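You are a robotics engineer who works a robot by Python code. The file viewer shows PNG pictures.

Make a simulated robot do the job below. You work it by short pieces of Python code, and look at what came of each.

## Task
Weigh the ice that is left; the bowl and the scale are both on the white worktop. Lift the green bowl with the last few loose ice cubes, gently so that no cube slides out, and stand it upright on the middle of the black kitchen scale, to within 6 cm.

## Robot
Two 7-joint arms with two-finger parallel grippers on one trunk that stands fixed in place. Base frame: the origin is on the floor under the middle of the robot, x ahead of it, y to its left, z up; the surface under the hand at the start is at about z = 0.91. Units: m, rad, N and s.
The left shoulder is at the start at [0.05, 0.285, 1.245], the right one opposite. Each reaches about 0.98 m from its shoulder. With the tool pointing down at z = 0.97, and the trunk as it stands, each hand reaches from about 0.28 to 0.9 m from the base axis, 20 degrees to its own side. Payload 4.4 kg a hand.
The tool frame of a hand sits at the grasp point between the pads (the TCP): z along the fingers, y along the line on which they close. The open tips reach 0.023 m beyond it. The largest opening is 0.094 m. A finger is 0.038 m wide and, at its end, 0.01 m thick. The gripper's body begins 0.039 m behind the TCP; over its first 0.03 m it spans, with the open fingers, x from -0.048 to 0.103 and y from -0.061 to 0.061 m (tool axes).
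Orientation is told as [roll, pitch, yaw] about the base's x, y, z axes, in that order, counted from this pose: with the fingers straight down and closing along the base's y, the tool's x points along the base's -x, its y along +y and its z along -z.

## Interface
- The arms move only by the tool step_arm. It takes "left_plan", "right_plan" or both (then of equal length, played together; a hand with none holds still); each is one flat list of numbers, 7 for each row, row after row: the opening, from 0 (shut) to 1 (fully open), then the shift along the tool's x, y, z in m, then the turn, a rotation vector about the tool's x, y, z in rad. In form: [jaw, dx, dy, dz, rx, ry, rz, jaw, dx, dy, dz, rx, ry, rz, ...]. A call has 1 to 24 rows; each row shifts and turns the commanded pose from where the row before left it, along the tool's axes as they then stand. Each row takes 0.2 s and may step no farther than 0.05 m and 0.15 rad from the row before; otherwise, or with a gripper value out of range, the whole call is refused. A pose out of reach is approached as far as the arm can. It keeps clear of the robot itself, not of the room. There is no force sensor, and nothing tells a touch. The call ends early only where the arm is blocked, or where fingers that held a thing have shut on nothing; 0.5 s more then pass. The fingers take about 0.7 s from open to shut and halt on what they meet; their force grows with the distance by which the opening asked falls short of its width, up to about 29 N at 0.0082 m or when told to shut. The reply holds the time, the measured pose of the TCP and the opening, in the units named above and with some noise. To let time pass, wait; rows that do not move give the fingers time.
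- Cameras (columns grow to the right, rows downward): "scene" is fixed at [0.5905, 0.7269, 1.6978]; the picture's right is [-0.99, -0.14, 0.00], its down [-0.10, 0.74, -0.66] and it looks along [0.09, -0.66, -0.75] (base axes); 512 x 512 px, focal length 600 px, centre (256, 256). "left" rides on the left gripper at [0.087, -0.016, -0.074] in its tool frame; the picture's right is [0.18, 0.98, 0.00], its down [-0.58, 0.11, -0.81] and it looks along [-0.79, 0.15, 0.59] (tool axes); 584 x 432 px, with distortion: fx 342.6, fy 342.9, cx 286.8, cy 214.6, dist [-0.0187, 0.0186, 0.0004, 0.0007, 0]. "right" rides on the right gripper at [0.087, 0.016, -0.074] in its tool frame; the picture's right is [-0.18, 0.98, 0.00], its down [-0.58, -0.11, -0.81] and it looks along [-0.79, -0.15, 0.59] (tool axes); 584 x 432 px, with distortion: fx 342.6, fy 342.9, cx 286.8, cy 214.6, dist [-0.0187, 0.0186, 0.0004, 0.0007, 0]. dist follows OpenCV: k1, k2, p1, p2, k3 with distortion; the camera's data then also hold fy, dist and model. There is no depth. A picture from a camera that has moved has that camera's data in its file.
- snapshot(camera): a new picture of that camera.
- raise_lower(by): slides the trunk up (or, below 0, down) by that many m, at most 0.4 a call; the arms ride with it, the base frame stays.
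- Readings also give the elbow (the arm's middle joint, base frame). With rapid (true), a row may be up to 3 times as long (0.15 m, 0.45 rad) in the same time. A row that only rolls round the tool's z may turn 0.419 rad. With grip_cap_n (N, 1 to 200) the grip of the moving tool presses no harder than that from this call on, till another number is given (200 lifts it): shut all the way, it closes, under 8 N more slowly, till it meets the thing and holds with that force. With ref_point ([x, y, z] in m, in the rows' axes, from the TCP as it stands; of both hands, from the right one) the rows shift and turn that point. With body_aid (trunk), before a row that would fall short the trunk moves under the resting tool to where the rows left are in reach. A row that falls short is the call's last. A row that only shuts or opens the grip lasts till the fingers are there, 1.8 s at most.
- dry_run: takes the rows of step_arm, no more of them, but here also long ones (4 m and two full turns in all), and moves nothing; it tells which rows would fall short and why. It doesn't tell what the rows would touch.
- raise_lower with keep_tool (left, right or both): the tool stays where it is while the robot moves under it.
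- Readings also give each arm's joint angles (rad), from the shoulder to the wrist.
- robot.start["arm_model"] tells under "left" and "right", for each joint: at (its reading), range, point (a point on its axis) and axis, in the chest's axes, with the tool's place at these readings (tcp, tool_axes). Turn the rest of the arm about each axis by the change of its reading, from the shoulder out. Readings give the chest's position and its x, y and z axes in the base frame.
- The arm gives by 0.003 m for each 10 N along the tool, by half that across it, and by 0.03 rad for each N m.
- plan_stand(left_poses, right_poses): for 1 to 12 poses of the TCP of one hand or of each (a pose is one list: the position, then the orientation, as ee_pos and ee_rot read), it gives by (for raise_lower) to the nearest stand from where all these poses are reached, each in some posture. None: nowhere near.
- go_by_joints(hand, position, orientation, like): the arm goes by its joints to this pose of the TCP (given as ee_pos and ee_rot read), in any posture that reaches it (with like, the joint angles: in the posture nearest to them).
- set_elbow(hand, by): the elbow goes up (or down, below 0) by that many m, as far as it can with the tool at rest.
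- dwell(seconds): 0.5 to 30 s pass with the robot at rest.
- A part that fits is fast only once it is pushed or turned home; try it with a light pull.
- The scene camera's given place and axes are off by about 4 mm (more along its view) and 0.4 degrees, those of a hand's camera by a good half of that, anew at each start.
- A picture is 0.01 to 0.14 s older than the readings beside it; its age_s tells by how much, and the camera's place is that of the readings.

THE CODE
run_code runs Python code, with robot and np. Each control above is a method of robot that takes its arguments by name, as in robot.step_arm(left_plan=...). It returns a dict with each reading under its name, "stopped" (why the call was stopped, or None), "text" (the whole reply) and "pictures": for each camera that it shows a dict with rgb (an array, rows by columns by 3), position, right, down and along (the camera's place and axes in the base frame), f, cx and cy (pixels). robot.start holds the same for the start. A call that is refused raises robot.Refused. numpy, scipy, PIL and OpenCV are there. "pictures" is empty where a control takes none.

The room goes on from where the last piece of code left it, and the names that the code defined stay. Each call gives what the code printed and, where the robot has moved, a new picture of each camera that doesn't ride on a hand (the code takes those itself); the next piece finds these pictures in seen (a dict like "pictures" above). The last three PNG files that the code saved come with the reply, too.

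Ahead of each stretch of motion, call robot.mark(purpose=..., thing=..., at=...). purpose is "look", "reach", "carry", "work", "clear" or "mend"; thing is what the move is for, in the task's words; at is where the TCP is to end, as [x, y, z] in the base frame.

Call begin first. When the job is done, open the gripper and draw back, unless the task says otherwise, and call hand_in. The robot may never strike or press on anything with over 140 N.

Request:
begin()

```text
The code runs in /workdir/runs/start0.
time: 0.0
left_ee_pos: [0.5166, 0.3365, 1.198]
left_ee_rot: [0.001, 0.002, 0.001]
left_width: 0.0939
left_joint angles: [1.299, 0.97, -0.93, 1.981, 1.592, -2.011, 0.965]
left_elbow: [0.2927, 0.6253, 1.1899]
right_ee_pos: [0.5732, -0.1404, 1.1639]
right_ee_rot: [0.0, 0.001, -0.002]
right_width: 0.0937
right_joint angles: [1.518, 0.571, -1.307, 1.777, -1.566, 1.81, -1.939]
right_elbow: [0.4109, -0.498, 1.2304]
trunk travel left (down, up): [-0.324, 0.239]
chest position: [0.0003, 0.0006, 1.2451]
chest axes: [[1.0, 0.0, 0.0], [0.0, 1.0, 0.0], [0.0, 0.0, 1.0]]
at 0 s; pictures: scene
```

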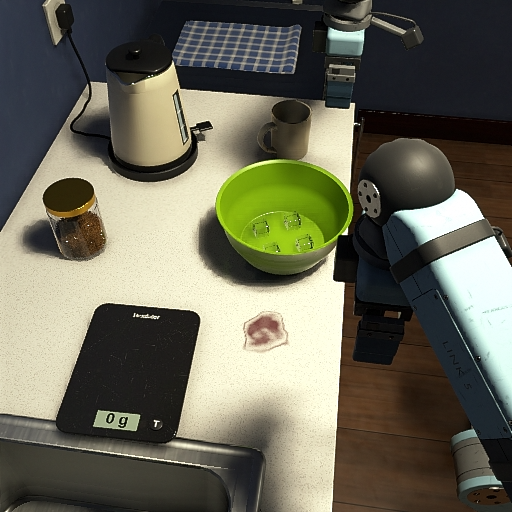

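```python
from PIL import Image
import cv2
print(robot.start.keys())
for k,v in robot.start.items():
    if k not in('pictures',): print(k,v)
sc=robot.start['pictures']['scene']
print({k:v for k,v in sc.items() if k!='rgb'})
Image.fromarray(sc['rgb']).resize((1280,1280),Image.LANCZOS).save('scene.png')
P={}
for c in ['left','right']:
    r=robot.snapshot(camera=c); p=r['pictures'][c]; P[c]=p
    print({k:v for k,v in p.items() if k!='rgb'})
    Image.fromarray(p['rgb']).resize((1168,864),Image.LANCZOS).save(c+'.png')
```

```text
dict_keys(['stopped', 'text', 'time', 'left_ee_pos', 'left_ee_rot', 'left_width', 'left_joint angles', 'left_elbow', 'right_ee_pos', 'right_ee_rot', 'right_width', 'right_joint angles', 'right_elbow', 'trunk travel left (down, up)', 'chest position', 'chest axes', 'pictures', 'arm_model'])
stopped None
text time: 0.0
left_ee_pos: [0.5166, 0.3365, 1.198]
left_ee_rot: [0.001, 0.002, 0.001]
left_width: 0.0939
left_joint angles: [1.299, 0.97, -0.93, 1.981, 1.592, -2.011, 0.965]
left_elbow: [0.2927, 0.6253, 1.1899]
right_ee_pos: [0.5732, -0.1404, 1.1639]
right_ee_rot: [0.0, 0.001, -0.002]
right_width: 0.0937
right_joint angles: [1.518, 0.571, -1.307, 1.777, -1.566, 1.81, -1.939]
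right_elbow: [0.4109, -0.498, 1.2304]
trunk travel left (down, up): [-0.324, 0.239]
chest position: [0.0003, 0.0006, 1.2451]
chest axes: [[1.0, 0.0, 0.0], [0.0, 1.0, 0.0], [0.0, 0.0, 1.0]]
time 0.0
left_ee_pos [0.5166, 0.3365, 1.198]
left_ee_rot [0.001, 0.002, 0.001]
left_width 0.0939
left_joint angles [1.299, 0.97, -0.93, 1.981, 1.592, -2.011, 0.965]
left_elbow [0.2927, 0.6253, 1.1899]
right_ee_pos [0.5732, -0.1404, 1.1639]
right_ee_rot [0.0, 0.001, -0.002]
right_width 0.0937
right_joint angles [1.518, 0.571, -1.307, 1.777, -1.566, 1.81, -1.939]
right_elbow [0.4109, -0.498, 1.2304]
trunk travel left (down, up) [-0.324, 0.239]
chest position [0.0003, 0.0006, 1.2451]
chest axes [[1.0, 0.0, 0.0], [0.0, 1.0, 0.0], [0.0, 0.0, 1.0]]
arm_model {'left': {'at': [1.29783, 0.9704, -0.92991, 1.98008, 1.59139, -2.0101, 0.96482], 'range': [[-1.15192, 2.96706], [-0.40143, 2.56563], [-2.56563, 2.56563], [0.03491, 2.51327], [-2.86234, 2.86234], [-2.00713, 2.00713], [-3.00197, 3.00197]], 'point': [[0.05, 0.2094, 0.0], [0.05, 0.285, 0.0], [0.1185, 0.389, -0.0192], [0.2945, 0.6225, -0.056], [0.3768, 0.5388, -0.0012], [0.517, 0.3365, 0.1144], [0.517, 0.3365, 0.0594]], 'axis': [[0.0, -1.0, 0.0], [0.2696, 0.0, 0.963], [-0.544, -0.8251, 0.1523], [0.259, -0.3378, -0.9049], [-0.5156, 0.7439, -0.4252], [-0.8219, -0.5696, 0.0001], [0.0001, 0.0, 1.0]], 'slides': [False, False, False, False, False, False, False], 'tcp': [0.517, 0.3365, -0.0476], 'tool_axes': [[-1.0, -0.0002, 0.0001], [-0.0002, 1.0, 0.0], [-0.0001, 0.0, -1.0]]}, 'right': {'at': [1.51913, 0.57107, -1.30673, 1.77744, -1.56521, 1.8106, -1.93906], 'range': [[-1.15192, 2.96706], [-0.40143, 2.56563], [-2.56563, 2.56563], [0.03491, 2.51327], [-2.86234, 2.86234], [-2.00713, 2.00713], [-3.00197, 3.00197]], 'point': [[0.05, -0.2094, 0.0], [0.05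, -0.285, 0.0], [0.1559, -0.3531, -0.0055], [0.4136, -0.4958, -0.0136], [0.4771, -0.3871, 0.0169], [0.5726, -0.1407, 0.0816], [0.5726, -0.1407, 0.0266]], 'axis': [[0.0, -1.0, 0.0], [-0.0517, 0.0, -0.9987], [0.8402, -0.5405, -0.0435], [-0.091, -0.2196, 0.9713], [0.3508, 0.9058, 0.2377], [-0.9325, 0.3612, 0.0], [0.0001, 0.0001, -1.0]], 'slides': [False, False, False, False, False, False, False], 'tcp': [0.5726, -0.1407, -0.0804], 'tool_axes': [[-1.0, 0.0012, -0.0001], [0.0012, 1.0, 0.0001], [0.0001, 0.0001, -1.0]]}}
{'position': array([0.5905, 0.7269, 1.6978]), 'right': array([-0.9903, -0.1391,  0.    ]), 'down': array([-0.1043,  0.7425, -0.6616]), 'along': array([ 0.092 , -0.6552, -0.7498]), 'f': 599.5, 'cx': 256.0, 'cy': 256.0, 'age_s': 0.025}
{'position': array([0.4309, 0.321 , 1.2718]), 'right': array([-1.84e-01,  9.83e-01,  2.00e-04]), 'down': array([0.5818, 0.1087, 0.8061]), 'along': array([ 0.7923,  0.1484, -0.5918]), 'f': 342.6, 'cx': 286.8, 'cy': 214.6, 'fy': 342.9, 'dist': array([-0.0187,  0.0186,  0.0004,  0.0007,  0.    ]), 'model': 'radial', 'age_s': 0.034}
{'position': array([ 0.4857, -0.1251,  1.2385]), 'right': array([0.1853, 0.9827, 0.0018]), 'down': array([ 0.5804, -0.1109,  0.8067]), 'along': array([ 0.793 , -0.1484, -0.5909]), 'f': 342.6, 'cx': 286.8, 'cy': 214.6, 'fy': 342.9, 'dist': array([-0.0187,  0.0186,  0.0004,  0.0007,  0.    ]), 'model': 'radial', 'age_s': 0.032}
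at 0 s; pictures: scene.png, left.png, right.png
```

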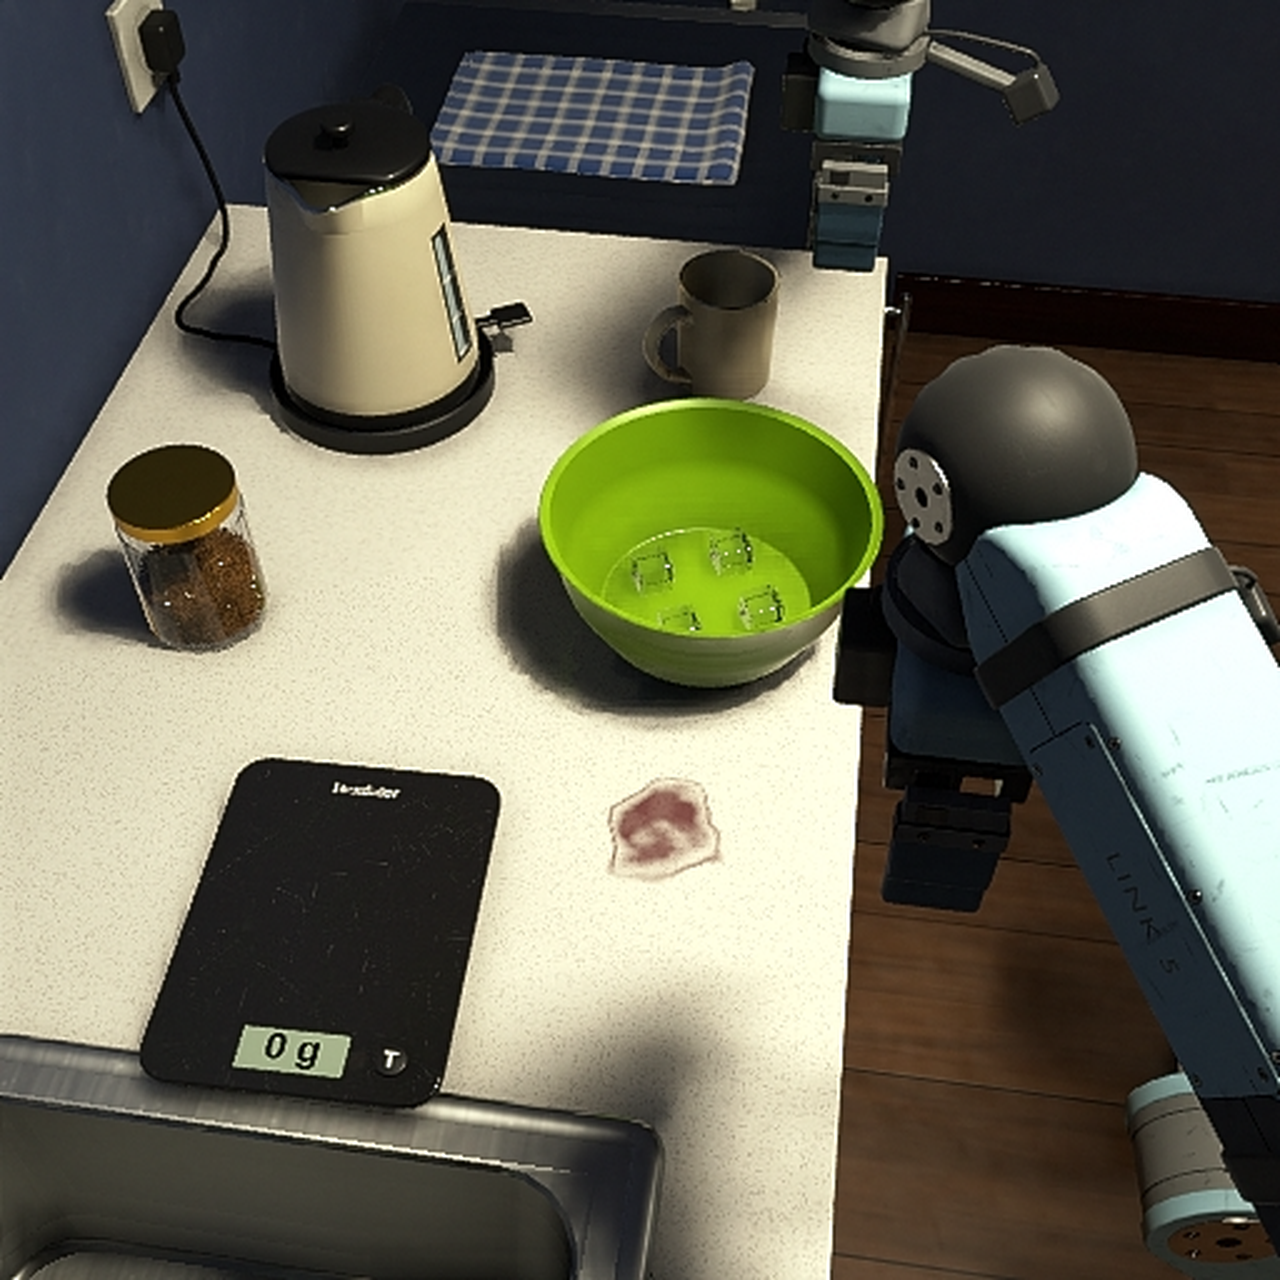

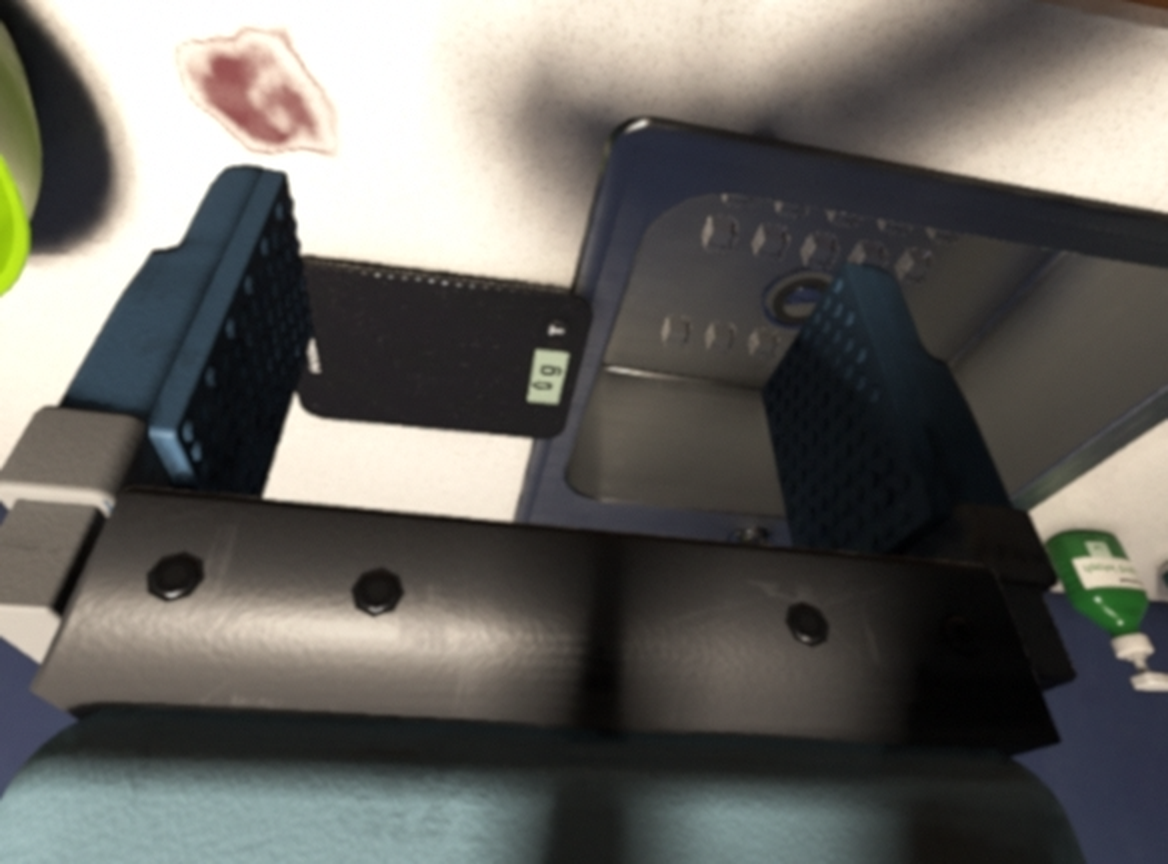

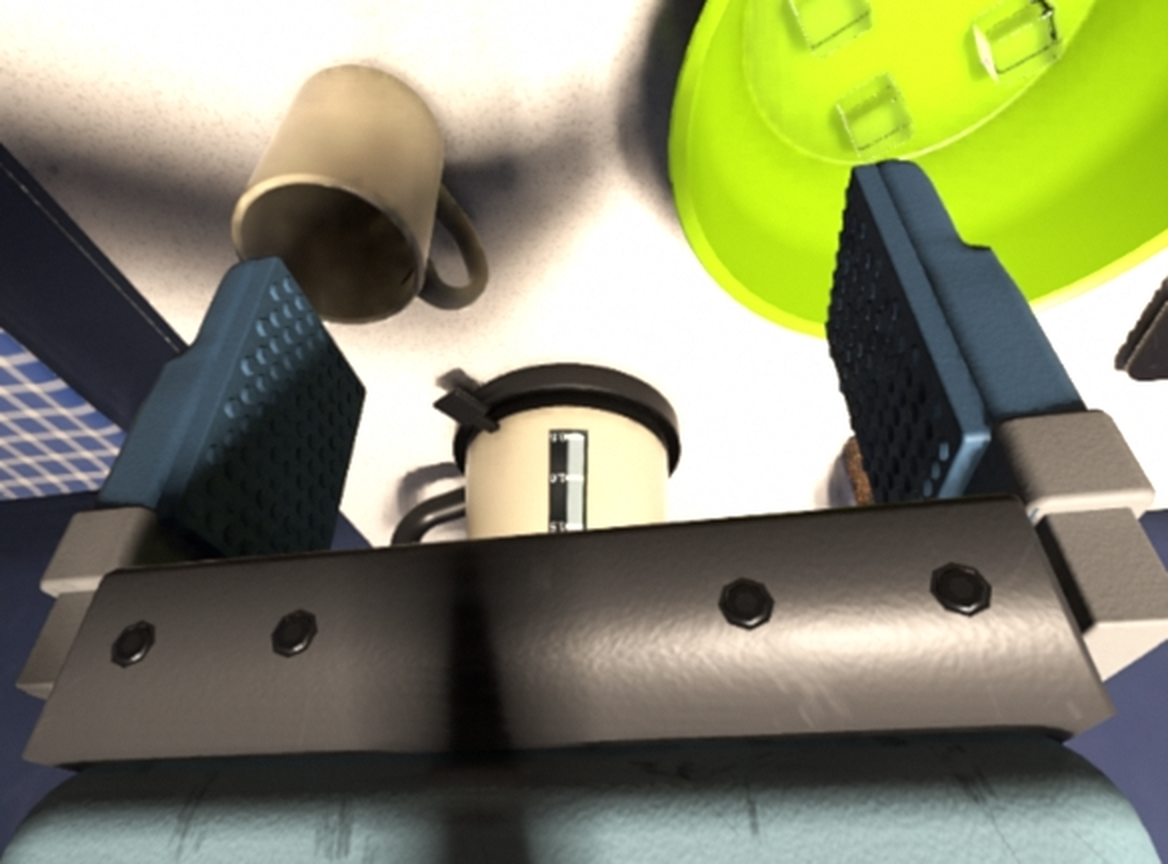

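```python
P['scene']=sc
def ray(p,u,v):
    if 'dist' in p:
        K=np.array([[p['f'],0,p['cx']],[0,p['fy'],p['cy']],[0,0,1]])
        x,y=cv2.undistortPoints(np.array([[[u,v]]],float),K,np.array(p['dist']))[0,0]
    else:
        x,y=(u-p['cx'])/p['f'],(v-p['cy'])/p['f']
    d=p['along']+x*p['right']+y*p['down']
    return np.array(p['position']),d/np.linalg.norm(d)
def hit(p,u,v,z):
    o,d=ray(p,u,v); return o+d*(z-o[2])/d[2]
def proj(p,X):
    X=np.atleast_2d(X)-p['position']
    c=np.stack([X@p['right'],X@p['down'],X@p['along']],1)
    x,y=c[:,0]/c[:,2],c[:,1]/c[:,2]
    if 'dist' in p:
        k1,k2,p1,p2,k3=p['dist']; r2=x*x+y*y; s=1+k1*r2+k2*r2**2+k3*r2**3
        x,y=x*s+2*p1*x*y+p2*(r2+2*x*x),y*s+p1*(r2+2*y*y)+2*p2*x*y
    return np.stack([p['cx']+p['f']*x,p['cy']+p.get('fy',p['f'])*y],1)
def tri(obs):
    A=np.zeros((3,3));b=np.zeros(3);rs=[]
    for p,u,v in obs:
        o,d=ray(p,u,v);M=np.eye(3)-np.outer(d,d);A+=M;b+=M@o;rs.append((o,M))
    X=np.linalg.solve(A,b)
    return X,[np.linalg.norm(M@(X-o)) for o,M in rs]
np.set_printoptions(precision=4,suppress=True)
L,Rr=P['left'],P['right']
print('T',tri([(sc,391/2.5,1059/2.5),(L,557/2,330/2)]))
print('disp c',tri([(sc,245/2.5,1025/2.5),(L,527/2,403/2)]))
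print('disp c',tri([(sc,343/2.5,1079/2.5),(L,570/2,352/2)]))
print('stain',tri([(sc,719/2.5,858/2.5),(L,285/2,30/2)]))
for z in (0.91,0.925,0.93):
  print(z,[hit(sc,u/2.5,v/2.5,z) for u,v in [(245,756),(504,779),(434,1105),(135,1075)]])
def crop(p,box,s,name):
    Image.fromarray(p['rgb']).crop(box).resize(((box[2]-box[0])*s,(box[3]-box[1])*s),Image.BICUBIC).save(name)
crop(sc,(200,145,370,295),7,'a.png')
crop(Rr,(320,0,584,200),5,'b.png')
crop(L,(0,0,120,170),6,'c.png')
```

```text
T (array([0.7792, 0.3749, 0.9246]), [np.float64(0.0009228827560818169), np.float64(0.0009228827560816466)])
disp c (array([0.866 , 0.3654, 0.9241]), [np.float64(0.0017344932674868575), np.float64(0.0017344932674868672)])
disp c (array([0.8031, 0.3887, 0.9218]), [np.float64(0.0009535225212759183), np.float64(0.0009535225212759644)])
stain (array([0.6137, 0.2065, 0.9041]), [np.float64(0.00022815606576132738), np.float64(0.00022815606576133234)])
0.91 [array([0.9297, 0.1751, 0.91  ]), array([0.7577, 0.1697, 0.91  ]), array([0.752 , 0.3922, 0.91  ]), array([0.9212, 0.3983, 0.91  ])]
0.925 [array([0.9233, 0.1856, 0.925 ]), array([0.7545, 0.1803, 0.925 ]), array([0.7489, 0.3986, 0.925 ]), array([0.9149, 0.4046, 0.925 ])]
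0.93 [array([0.9211, 0.1891, 0.93  ]), array([0.7535, 0.1839, 0.93  ]), array([0.7479, 0.4007, 0.93  ]), array([0.9128, 0.4067, 0.93  ])]
at 0 s; pictures: a.png, b.png, c.png
```

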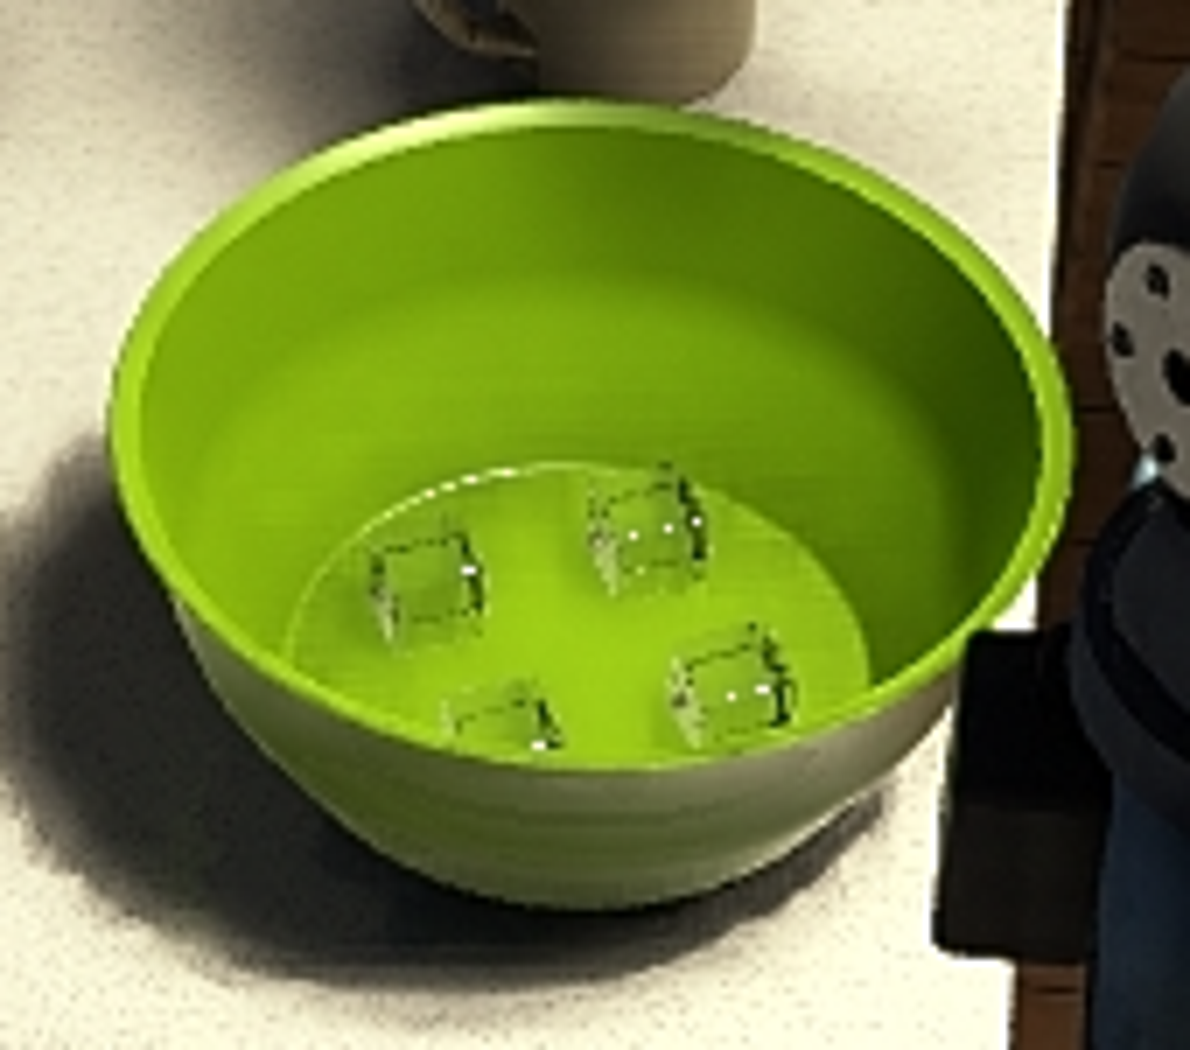

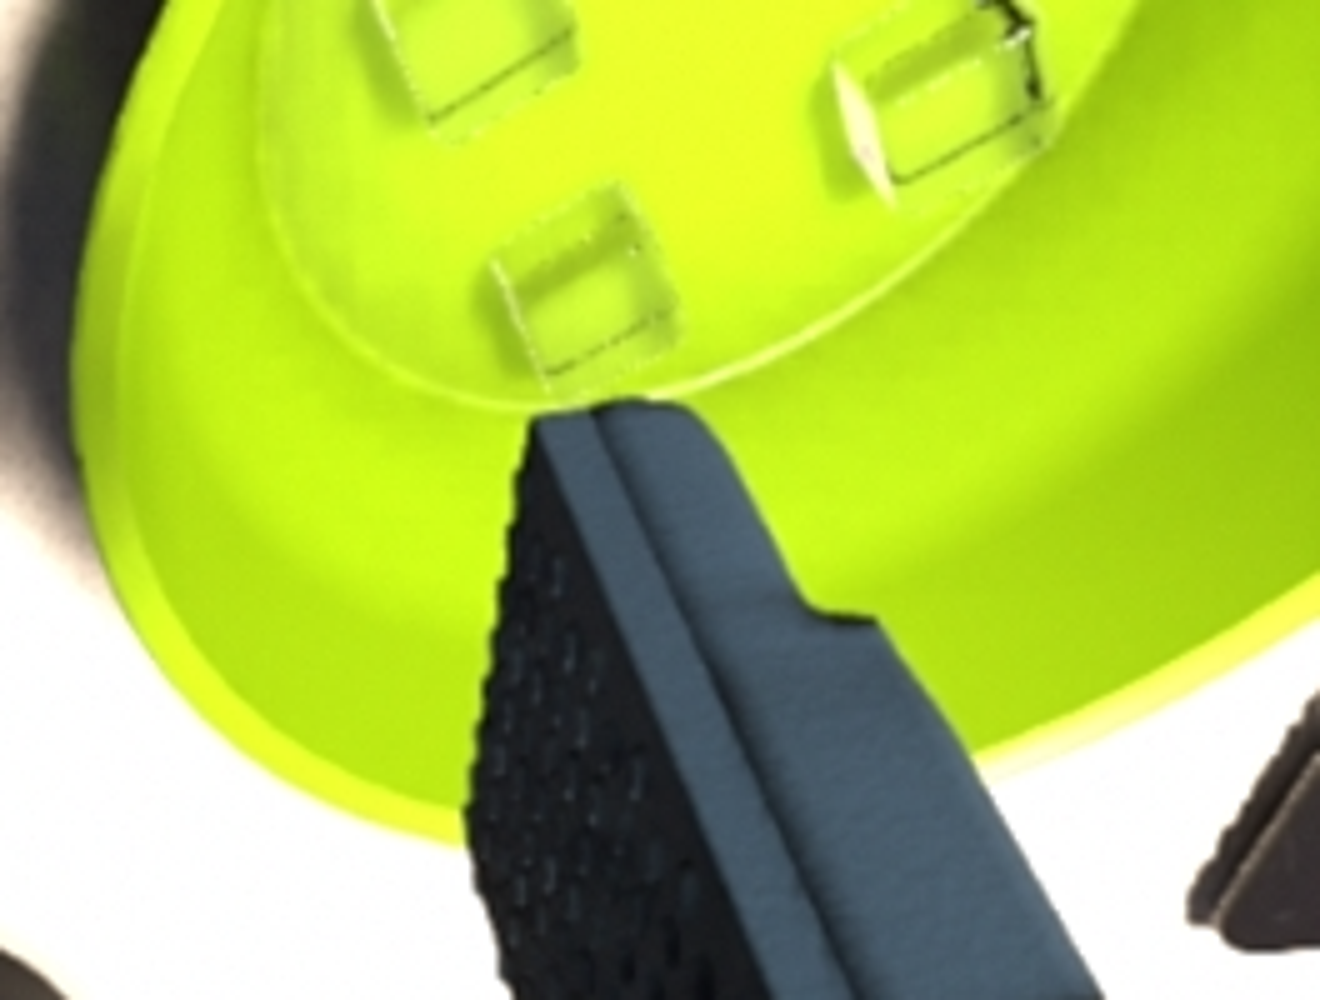

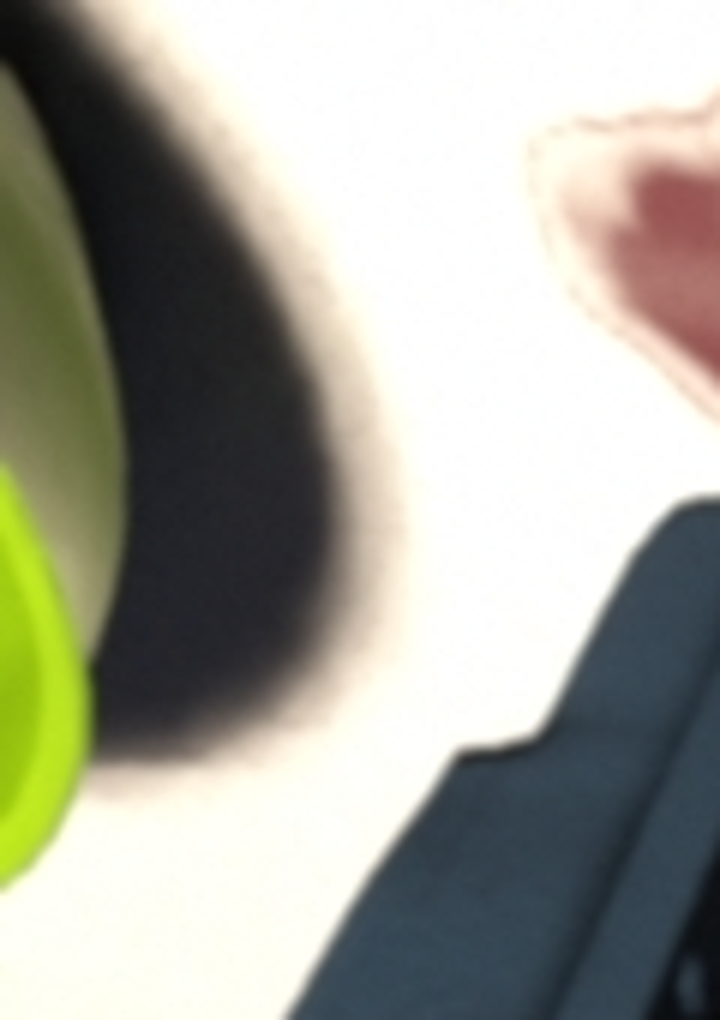

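```python
from scipy.optimize import least_squares
def cv(pts,box,s): return [((u+.5)/s-.5+box[0],(v+.5)/s-.5+box[1]) for u,v in pts]
o_s=cv([(107,420),(130,335),(200,235),(300,160),(430,112),(570,97),(700,112),(830,155),(950,232),(1040,335),(1075,440),(1055,540),(1000,620),(880,712),(750,758),(620,771),(480,760),(340,718),(220,640),(140,540)],(200,145),7)
o_r=cv([(166,0),(115,125),(80,260),(72,380),(85,500),(125,610),(200,715),(320,800),(450,845),(1000,778),(1150,710),(1310,622)],(320,0),5)
o_l=cv([(3,462),(50,550),(85,650),(92,730),(70,810),(10,882)],(0,0),6)
i_s=cv([(140,425),(170,320),(250,222),(350,167),(460,135),(580,126),(700,138),(820,178),(930,250),(1010,340),(1042,440),(1025,535),(970,615)],(200,145),7)
i_r=cv([(222,0),(160,115),(128,260),(121,400),(140,520),(200,645),(300,742),(450,808),(990,748),(1150,668),(1310,575)],(320,0),5)
w_s=cv([(287,650),(310,580),(370,520),(440,487),(510,470),(570,465),(750,505),(820,565),(860,630),(868,680)],(200,145),7)
w_r=cv([(265,20),(258,150),(285,260),(350,345),(440,395),(520,408),(700,385),(800,340),(900,280),(1000,195),(1100,70),(1140,5)],(320,0),5)
def fit(obs,x0):
    def res(x):
        return [np.linalg.norm(hit(p,u,v,x[2])[:2]-x[:2])-x[3] for p,pts in obs for u,v in pts]
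    r=least_squares(res,x0);return r.x,np.round(r.fun*1000,1)
print(fit([(sc,o_s),(Rr,o_r),(L,o_l)],[.62,0,1.0,.11]))
print(fit([(sc,o_s),(Rr,o_r)],[.62,0,1.0,.11]))
print(fit([(sc,i_s),(Rr,i_r)],[.62,0,1.0,.11]))
print(fit([(sc,w_s),(Rr,w_r)],[.62,0,.93,.07]))
print(tri([(sc,200+425/7,145+585/7),(Rr,320+585/5,290/5)]))
```

```text
(array([ 0.6455, -0.0029,  1.004 ,  0.1145]), array([ 1.3,  0.1, -0. ,  1.4,  2.3,  1.9,  0.3, -1.5, -3. , -1.5,  0.5,
        0.5,  0. ,  1.1,  1.6,  1.1,  1.3,  1.5,  0.7,  0.5,  1.3,  1.1,
        0.8,  0. , -0.5, -1.1, -1.3, -1.5, -1. ,  0.8,  0.8,  1.9, -0.9,
       -1. , -1.2, -1.7, -2.8, -3.6]))
(array([ 0.6458, -0.0024,  1.0038,  0.1149]), array([ 0.5, -0.6, -0.4,  1.3,  2.4,  2.2,  0.6, -1.2, -2.7, -1.4,  0.4,
        0.1, -0.5,  0.3,  0.6, -0. ,  0.1,  0.3, -0.4, -0.6,  1.5,  1.2,
        0.9,  0.1, -0.4, -1.1, -1.4, -1.7, -1.4,  0. , -0. ,  1.1]))
(array([ 0.6459, -0.0025,  1.0014,  0.1077]), array([-0.2, -0.3,  1.5,  1.2,  1.2,  0.6,  0.5, -0.6, -2. , -0.7,  0.2,
        0.2, -0.4,  1.2,  2.3,  0.7, -0.5, -1.1, -1.6, -1.8, -1.4,  0.6,
       -0.5,  0.9]))
(array([ 0.6453, -0.0018,  0.9139,  0.0746]), array([ 0.4,  1.6,  1.4,  0.4, -0.1,  0. ,  1.1, -0.6, -0.7, -1.1,  0.7,
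        0.1,  0.1, -0.5, -1. , -1.8, -1.3, -1.5, -0.3,  0.7,  0.9,  1.2]))
(array([ 0.6858, -0.0154,  0.9236]), [np.float64(0.0005437773747514777), np.float64(0.0005437773747515877)])
at 0 s; pictures: none, as the robot has not moved
```

```python
C=np.array([0.6457,-0.0025])
s_s=cv([(178,605),(215,680),(290,775),(370,850),(470,895),(580,912),(700,892),(800,835),(880,775),(950,700)],(200,145),7)
s_l=cv([(3,62),(60,180),(105,320),(125,450),(120,560),(95,655)],(0,0),6)
for z in np.arange(0.905,1.005,0.01):
    a=[np.linalg.norm(hit(sc,u,v,z)[:2]-C) for u,v in s_s]
    b=[np.linalg.norm(hit(L,u,v,z)[:2]-C) for u,v in s_l]
    print(round(z,3),round(min(a[:6]),4),np.argmin(a[:6]),round(min(a[5:]),4),np.argmin(a[5:]),round(min(b),4),np.argmin(b))
# stain / table height
crop(sc,(230,300,300,360),12,'a.png')
crop(L,(80,5,180,85),9,'b.png')
crop(L,(130,110,320,230),6,'c.png')
print('mug',hit(sc,728/2.5,280/2.5,1.0),'jar',hit(sc,205/2.5,610/2.5,.908))
```

```text
0.905 0.0736 5 0.0728 2 0.0713 0
0.915 0.0816 3 0.0779 2 0.0777 1
0.925 0.0862 2 0.0837 2 0.0838 2
0.935 0.091 2 0.0899 2 0.0892 2
0.945 0.0963 2 0.0945 3 0.0938 3
0.955 0.0996 1 0.0994 4 0.0977 4
0.965 0.1028 0 0.1027 4 0.1008 5
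0.975 0.1051 0 0.1068 4 0.1023 5
0.985 0.1081 0 0.1114 4 0.1052 5
0.995 0.1119 0 0.1167 4 0.1094 5
mug [ 0.6601 -0.2671  1.    ] jar [0.9996 0.0517 0.908 ]
at 0 s; pictures: a.png, b.png, c.png
```

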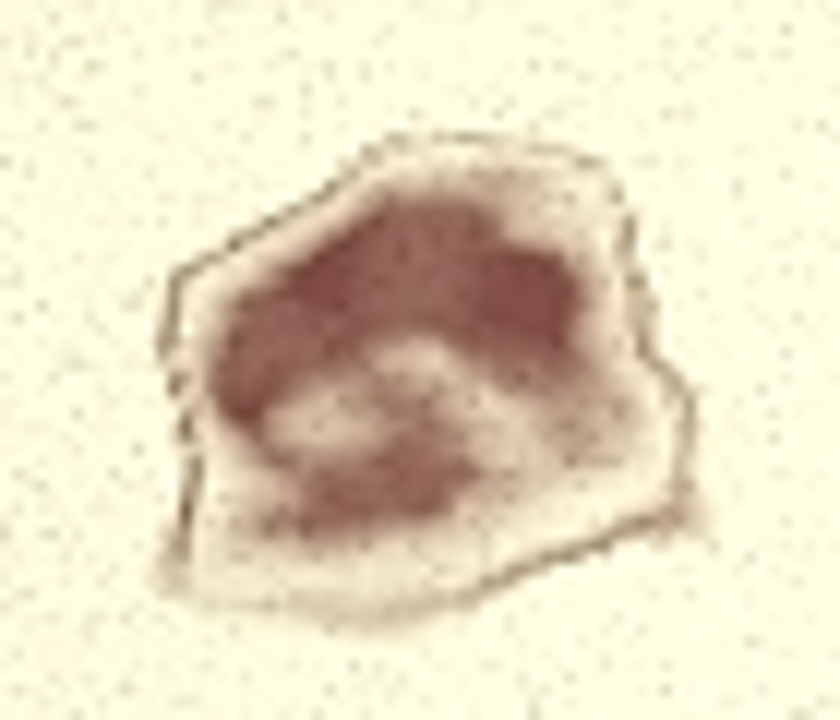

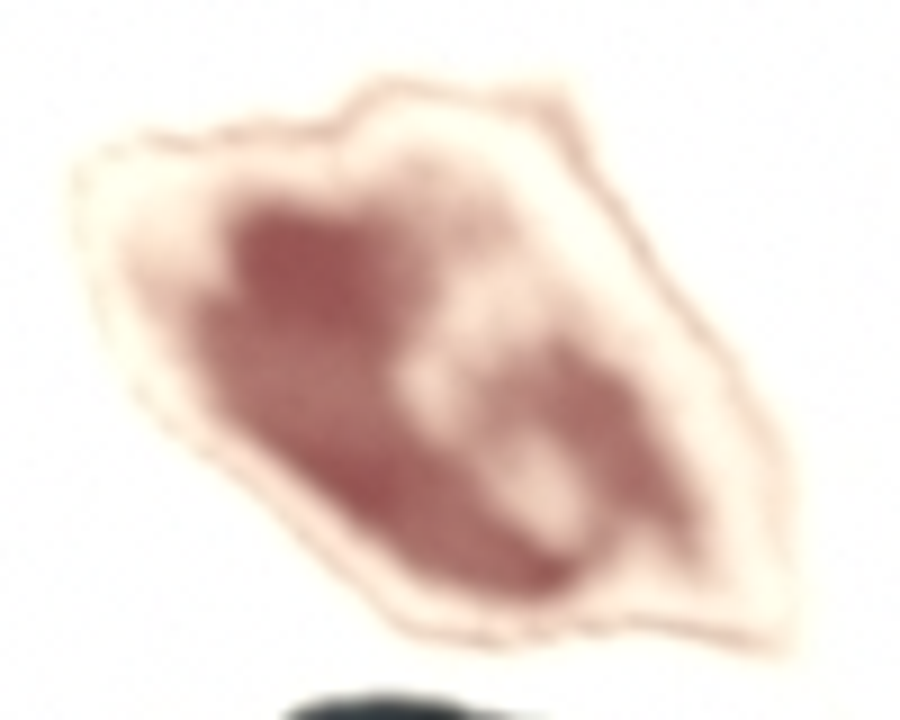

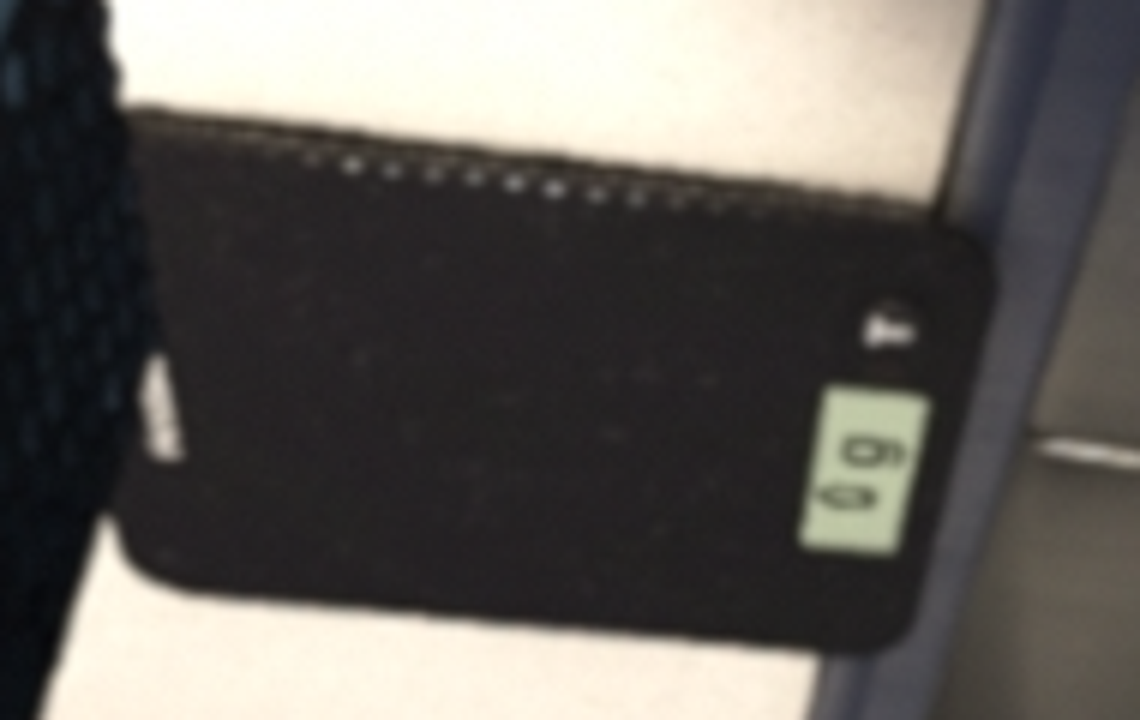

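```python
from scipy.spatial.transform import Rotation as Ro, Slerp
for a,b in [((690,520),(558,95)),((172,585),(790,650)),((690,400),(385,80)),((240,415),(555,580))]:
    print(tri([(sc,*cv([a],(230,300),12)[0]),(L,*cv([b],(80,5),9)[0])]))
print('logo',tri([(sc,366/2.5-.3,791/2.5-.3),(L,*cv([(161,408)],(130,110),6)[0])]))
print('scale corners by left',[hit(L,*cv([q],(130,110),6)[0],0.924) for q in [(1005,235),(905,660),(110,588)]])
R0=np.diag([-1.,1,-1])
def Rof(e): return Ro.from_euler('xyz',e).as_matrix()@R0
def Eof(R): return Ro.from_matrix(R@R0.T).as_euler('xyz')
def rows(p0,Ra,poses):
    out=[]
    for j,p,R in poses:
        out+=[float(j),*(Ra.T@(p-p0)),*Ro.from_matrix(Ra.T@R).as_rotvec()];p0,Ra=p,R
    return [float(x) for x in out]
def grasp(az,tilt=np.radians(15)):
    u=np.array([np.cos(az),np.sin(az),0]);k=np.array([0,0,1.])
    z=-np.cos(tilt)*k-np.sin(tilt)*u; y=np.cos(tilt)*u-np.sin(tilt)*k
    R=np.stack([np.cross(y,z),y,z],1)
    return np.array([*C,1.003])+0.1105*u+0.017*z,R
def bez(pts,t):
    pts=[np.array(p,float) for p in pts]
    while len(pts)>1: pts=[a*(1-t)+b*t for a,b in zip(pts,pts[1:])]
    return pts[0]
def slerp(A,B,t): return A@Ro.from_rotvec(t*Ro.from_matrix(A.T@B).as_rotvec()).as_matrix()
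ease=lambda t:.5-.5*np.cos(np.pi*t)
p0=np.array(robot.start['left_ee_pos']);Rs=Rof(robot.start['left_ee_rot'])
S=np.array([0.835,0.287])
for az in (120,135,150,170):
    g,Rg=grasp(np.radians(az)); d=np.array([*(S-C),0.018]);up=np.array([0,0,.05])
    ps=[(.6,g-0.08*Rg[:,2],Rg),(.6,g,Rg),(0,g+up,Rg),(0,g+d+up,Rg),(0,g+d,Rg),(.6,g+d-0.1*Rg[:,2],Rg)]
    print(az,g,Eof(Rg)); print(robot.dry_run(left_plan=rows(p0,Rs,ps))['text'])
```

```text
(array([0.6147, 0.2051, 0.9027]), [np.float64(0.0002328932529441703), np.float64(0.0002328932529441162)])
(array([0.6801, 0.2249, 0.9037]), [np.float64(0.000272619549836756), np.float64(0.00027261954983686667)])
(array([0.6167, 0.1861, 0.9025]), [np.float64(0.0003043624998445692), np.float64(0.0003043624998444933)])
(array([0.6756, 0.1964, 0.9028]), [np.float64(0.0008549798758644875), np.float64(0.0008549798758644615)])
logo (array([0.8405, 0.1991, 0.9232]), [np.float64(0.0006819680605703956), np.float64(0.000681968060570554)])
scale corners by left [array([0.7453, 0.3941, 0.924 ]), array([0.9131, 0.3999, 0.924 ]), array([0.9197, 0.176 , 0.924 ])]
120 [0.5926 0.0894 0.9866] [-0.2618  0.      0.5236]
every row is in reach
135 [0.5707 0.0725 0.9866] [-0.2618  0.      0.7854]
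every row is in reach
150 [0.5538 0.0506 0.9866] [-0.2618  0.      1.0472]
every row is in reach
170 [0.5412 0.0159 0.9866] [-0.2618  0.      1.3963]
every row is in reach
at 0 s; pictures: scene
```

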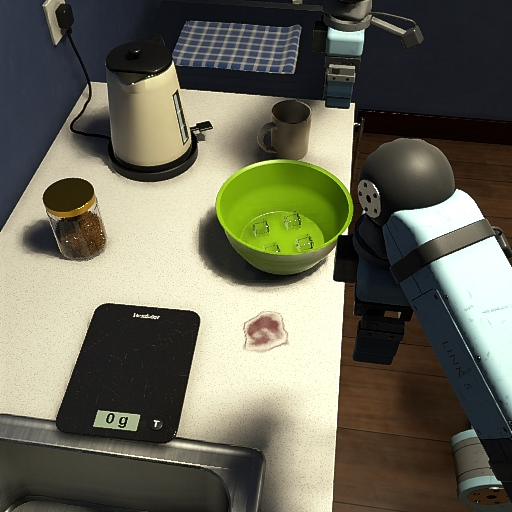

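```python
g,Rg=grasp(np.radians(135))
pre=g-0.07*Rg[:,2]
N=14;ps=[]
for i in range(1,N+1):
    t=ease(i/N)
    ps.append((1-0.45*min(1,t*1.3),bez([p0,pre-0.11*Rg[:,2],pre],t),slerp(Rs,Rg,min(1,t*1.05))))
pl=rows(p0,Rs,ps);A=np.array(pl).reshape(-1,7)
print(np.linalg.norm(A[:,1:4],axis=1).max(),np.linalg.norm(A[:,4:],axis=1).max())
dr=robot.dry_run(left_plan=pl)['text'];print(dr)
if 'every row is in reach' in dr:
    robot.mark(purpose='reach',thing='green bowl',at=[float(x) for x in g])
    r=robot.step_arm(left_plan=pl);print(r['text'])
    L2=robot.snapshot(camera='left')['pictures']['left']
    def overlay(p,circles,name,s=2):
        im=cv2.resize(p['rgb'],None,fx=s,fy=s,interpolation=cv2.INTER_CUBIC).copy()
        for (x,y,z,rr) in circles:
            th=np.linspace(0,2*np.pi,120);X=np.stack([x+rr*np.cos(th),y+rr*np.sin(th),z+0*th],1)
            X=X[(X-p['position'])@p['along']>0.02]
            for u,v in proj(p,X):
                if abs(u)<2000 and abs(v)<2000: cv2.circle(im,(int((u+.5)*s),int((v+.5)*s)),2,(255,0,0),-1)
        Image.fromarray(im).save(name)
    overlay(L2,[(*C,1.004,.1147),(*C,1.0014,.1077)],'a.png')
```

```text
0.03646843271174826 0.09641853004201287
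every row is in reach
time: 3.2
left_ee_pos: [0.5579, 0.0852, 1.0532]
left_ee_rot: [-0.263, 0.002, 0.786]
left_width: 0.0519
left_joint angles: [1.321, 0.562, -1.36, 1.902, 1.265, -1.48, 2.089]
left_elbow: [0.4053, 0.4916, 1.1589]
right_ee_pos: [0.5732, -0.1402, 1.1639]
right_ee_rot: [0.0, 0.001, -0.002]
right_width: 0.0937
right_joint angles: [1.52, 0.571, -1.307, 1.777, -1.566, 1.812, -1.939]
right_elbow: [0.4109, -0.498, 1.2304]
left joints allow a turn about the tool's z of: [5.061, -1.222]
trunk travel left (down, up): [-0.324, 0.239]
chest position: [0.0003, 0.0008, 1.2448]
chest axes: [[1.0, 0.0, 0.0], [0.0, 1.0, -0.0002], [0.0, 0.0002, 1.0]]
at 3 s; pictures: scene, a.png
```

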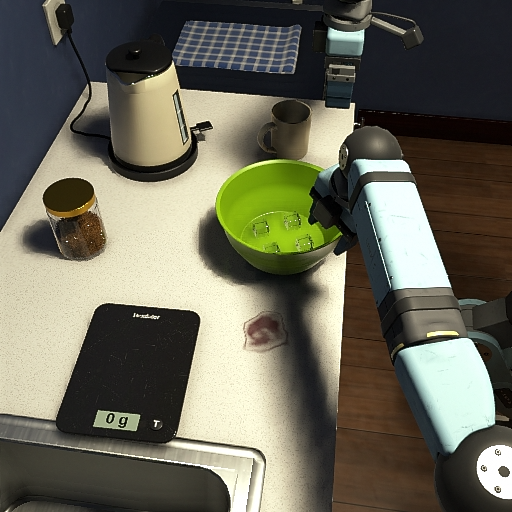

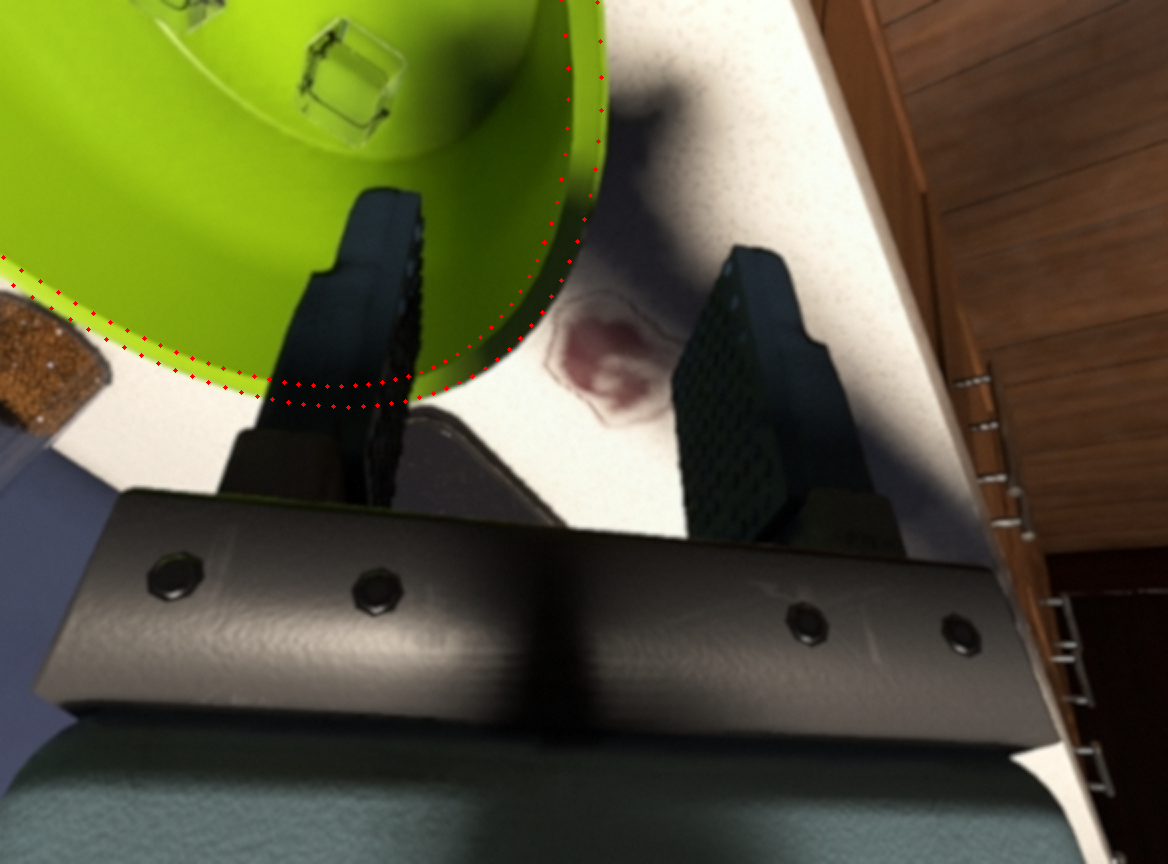

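```python
def cur(r): return np.array(r['left_ee_pos']),Rof(r['left_ee_rot'])
g=g+0.0007*Rg[:,1]
pc,Rc=cur(r)
N=5
ps=[(0.55-0.15*(i/N)**2,pc+(g-pc)*ease(i/N),Rg) for i in range(1,N+1)]+[(0.25,g,Rg),(0.0,g,Rg)]
robot.mark(purpose='reach',thing='green bowl',at=[float(x) for x in g])
r=robot.step_arm(left_plan=rows(pc,Rg,ps));print(r['text'])
L3=robot.snapshot(camera='left')['pictures']['left']
overlay(L3,[(*C,1.004,.1147),(*C,1.0014,.1077)],'a.png')
s3=robot.snapshot(camera='scene')['pictures']['scene']
overlay(s3,[(*C,1.004,.1147)],'b.png')
R3=robot.snapshot(camera='right')['pictures']['right']
overlay(R3,[(*C,1.004,.1147)],'c.png')
```

```text
time: 5.7
left_ee_pos: [0.5709, 0.0723, 0.9876]
left_ee_rot: [-0.266, -0.001, 0.783]
left_width: 0.0079
left_joint angles: [1.241, 0.527, -1.419, 1.827, 1.166, -1.388, 2.061]
left_elbow: [0.4039, 0.4808, 1.129]
right_ee_pos: [0.5732, -0.1404, 1.1639]
right_ee_rot: [0.0, 0.001, -0.002]
right_width: 0.0937
right_joint angles: [1.518, 0.571, -1.307, 1.778, -1.566, 1.81, -1.939]
right_elbow: [0.4136, -0.4963, 1.2326]
left joints allow a turn about the tool's z of: [5.061, -1.396]
trunk travel left (down, up): [-0.324, 0.239]
chest position: [0.0001, -0.0003, 1.2458]
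chest axes: [[1.0, 0.0, 0.0], [0.0, 1.0, 0.0], [0.0, 0.0, 1.0]]
at 6 s; pictures: scene, a.png, b.png, c.png
```

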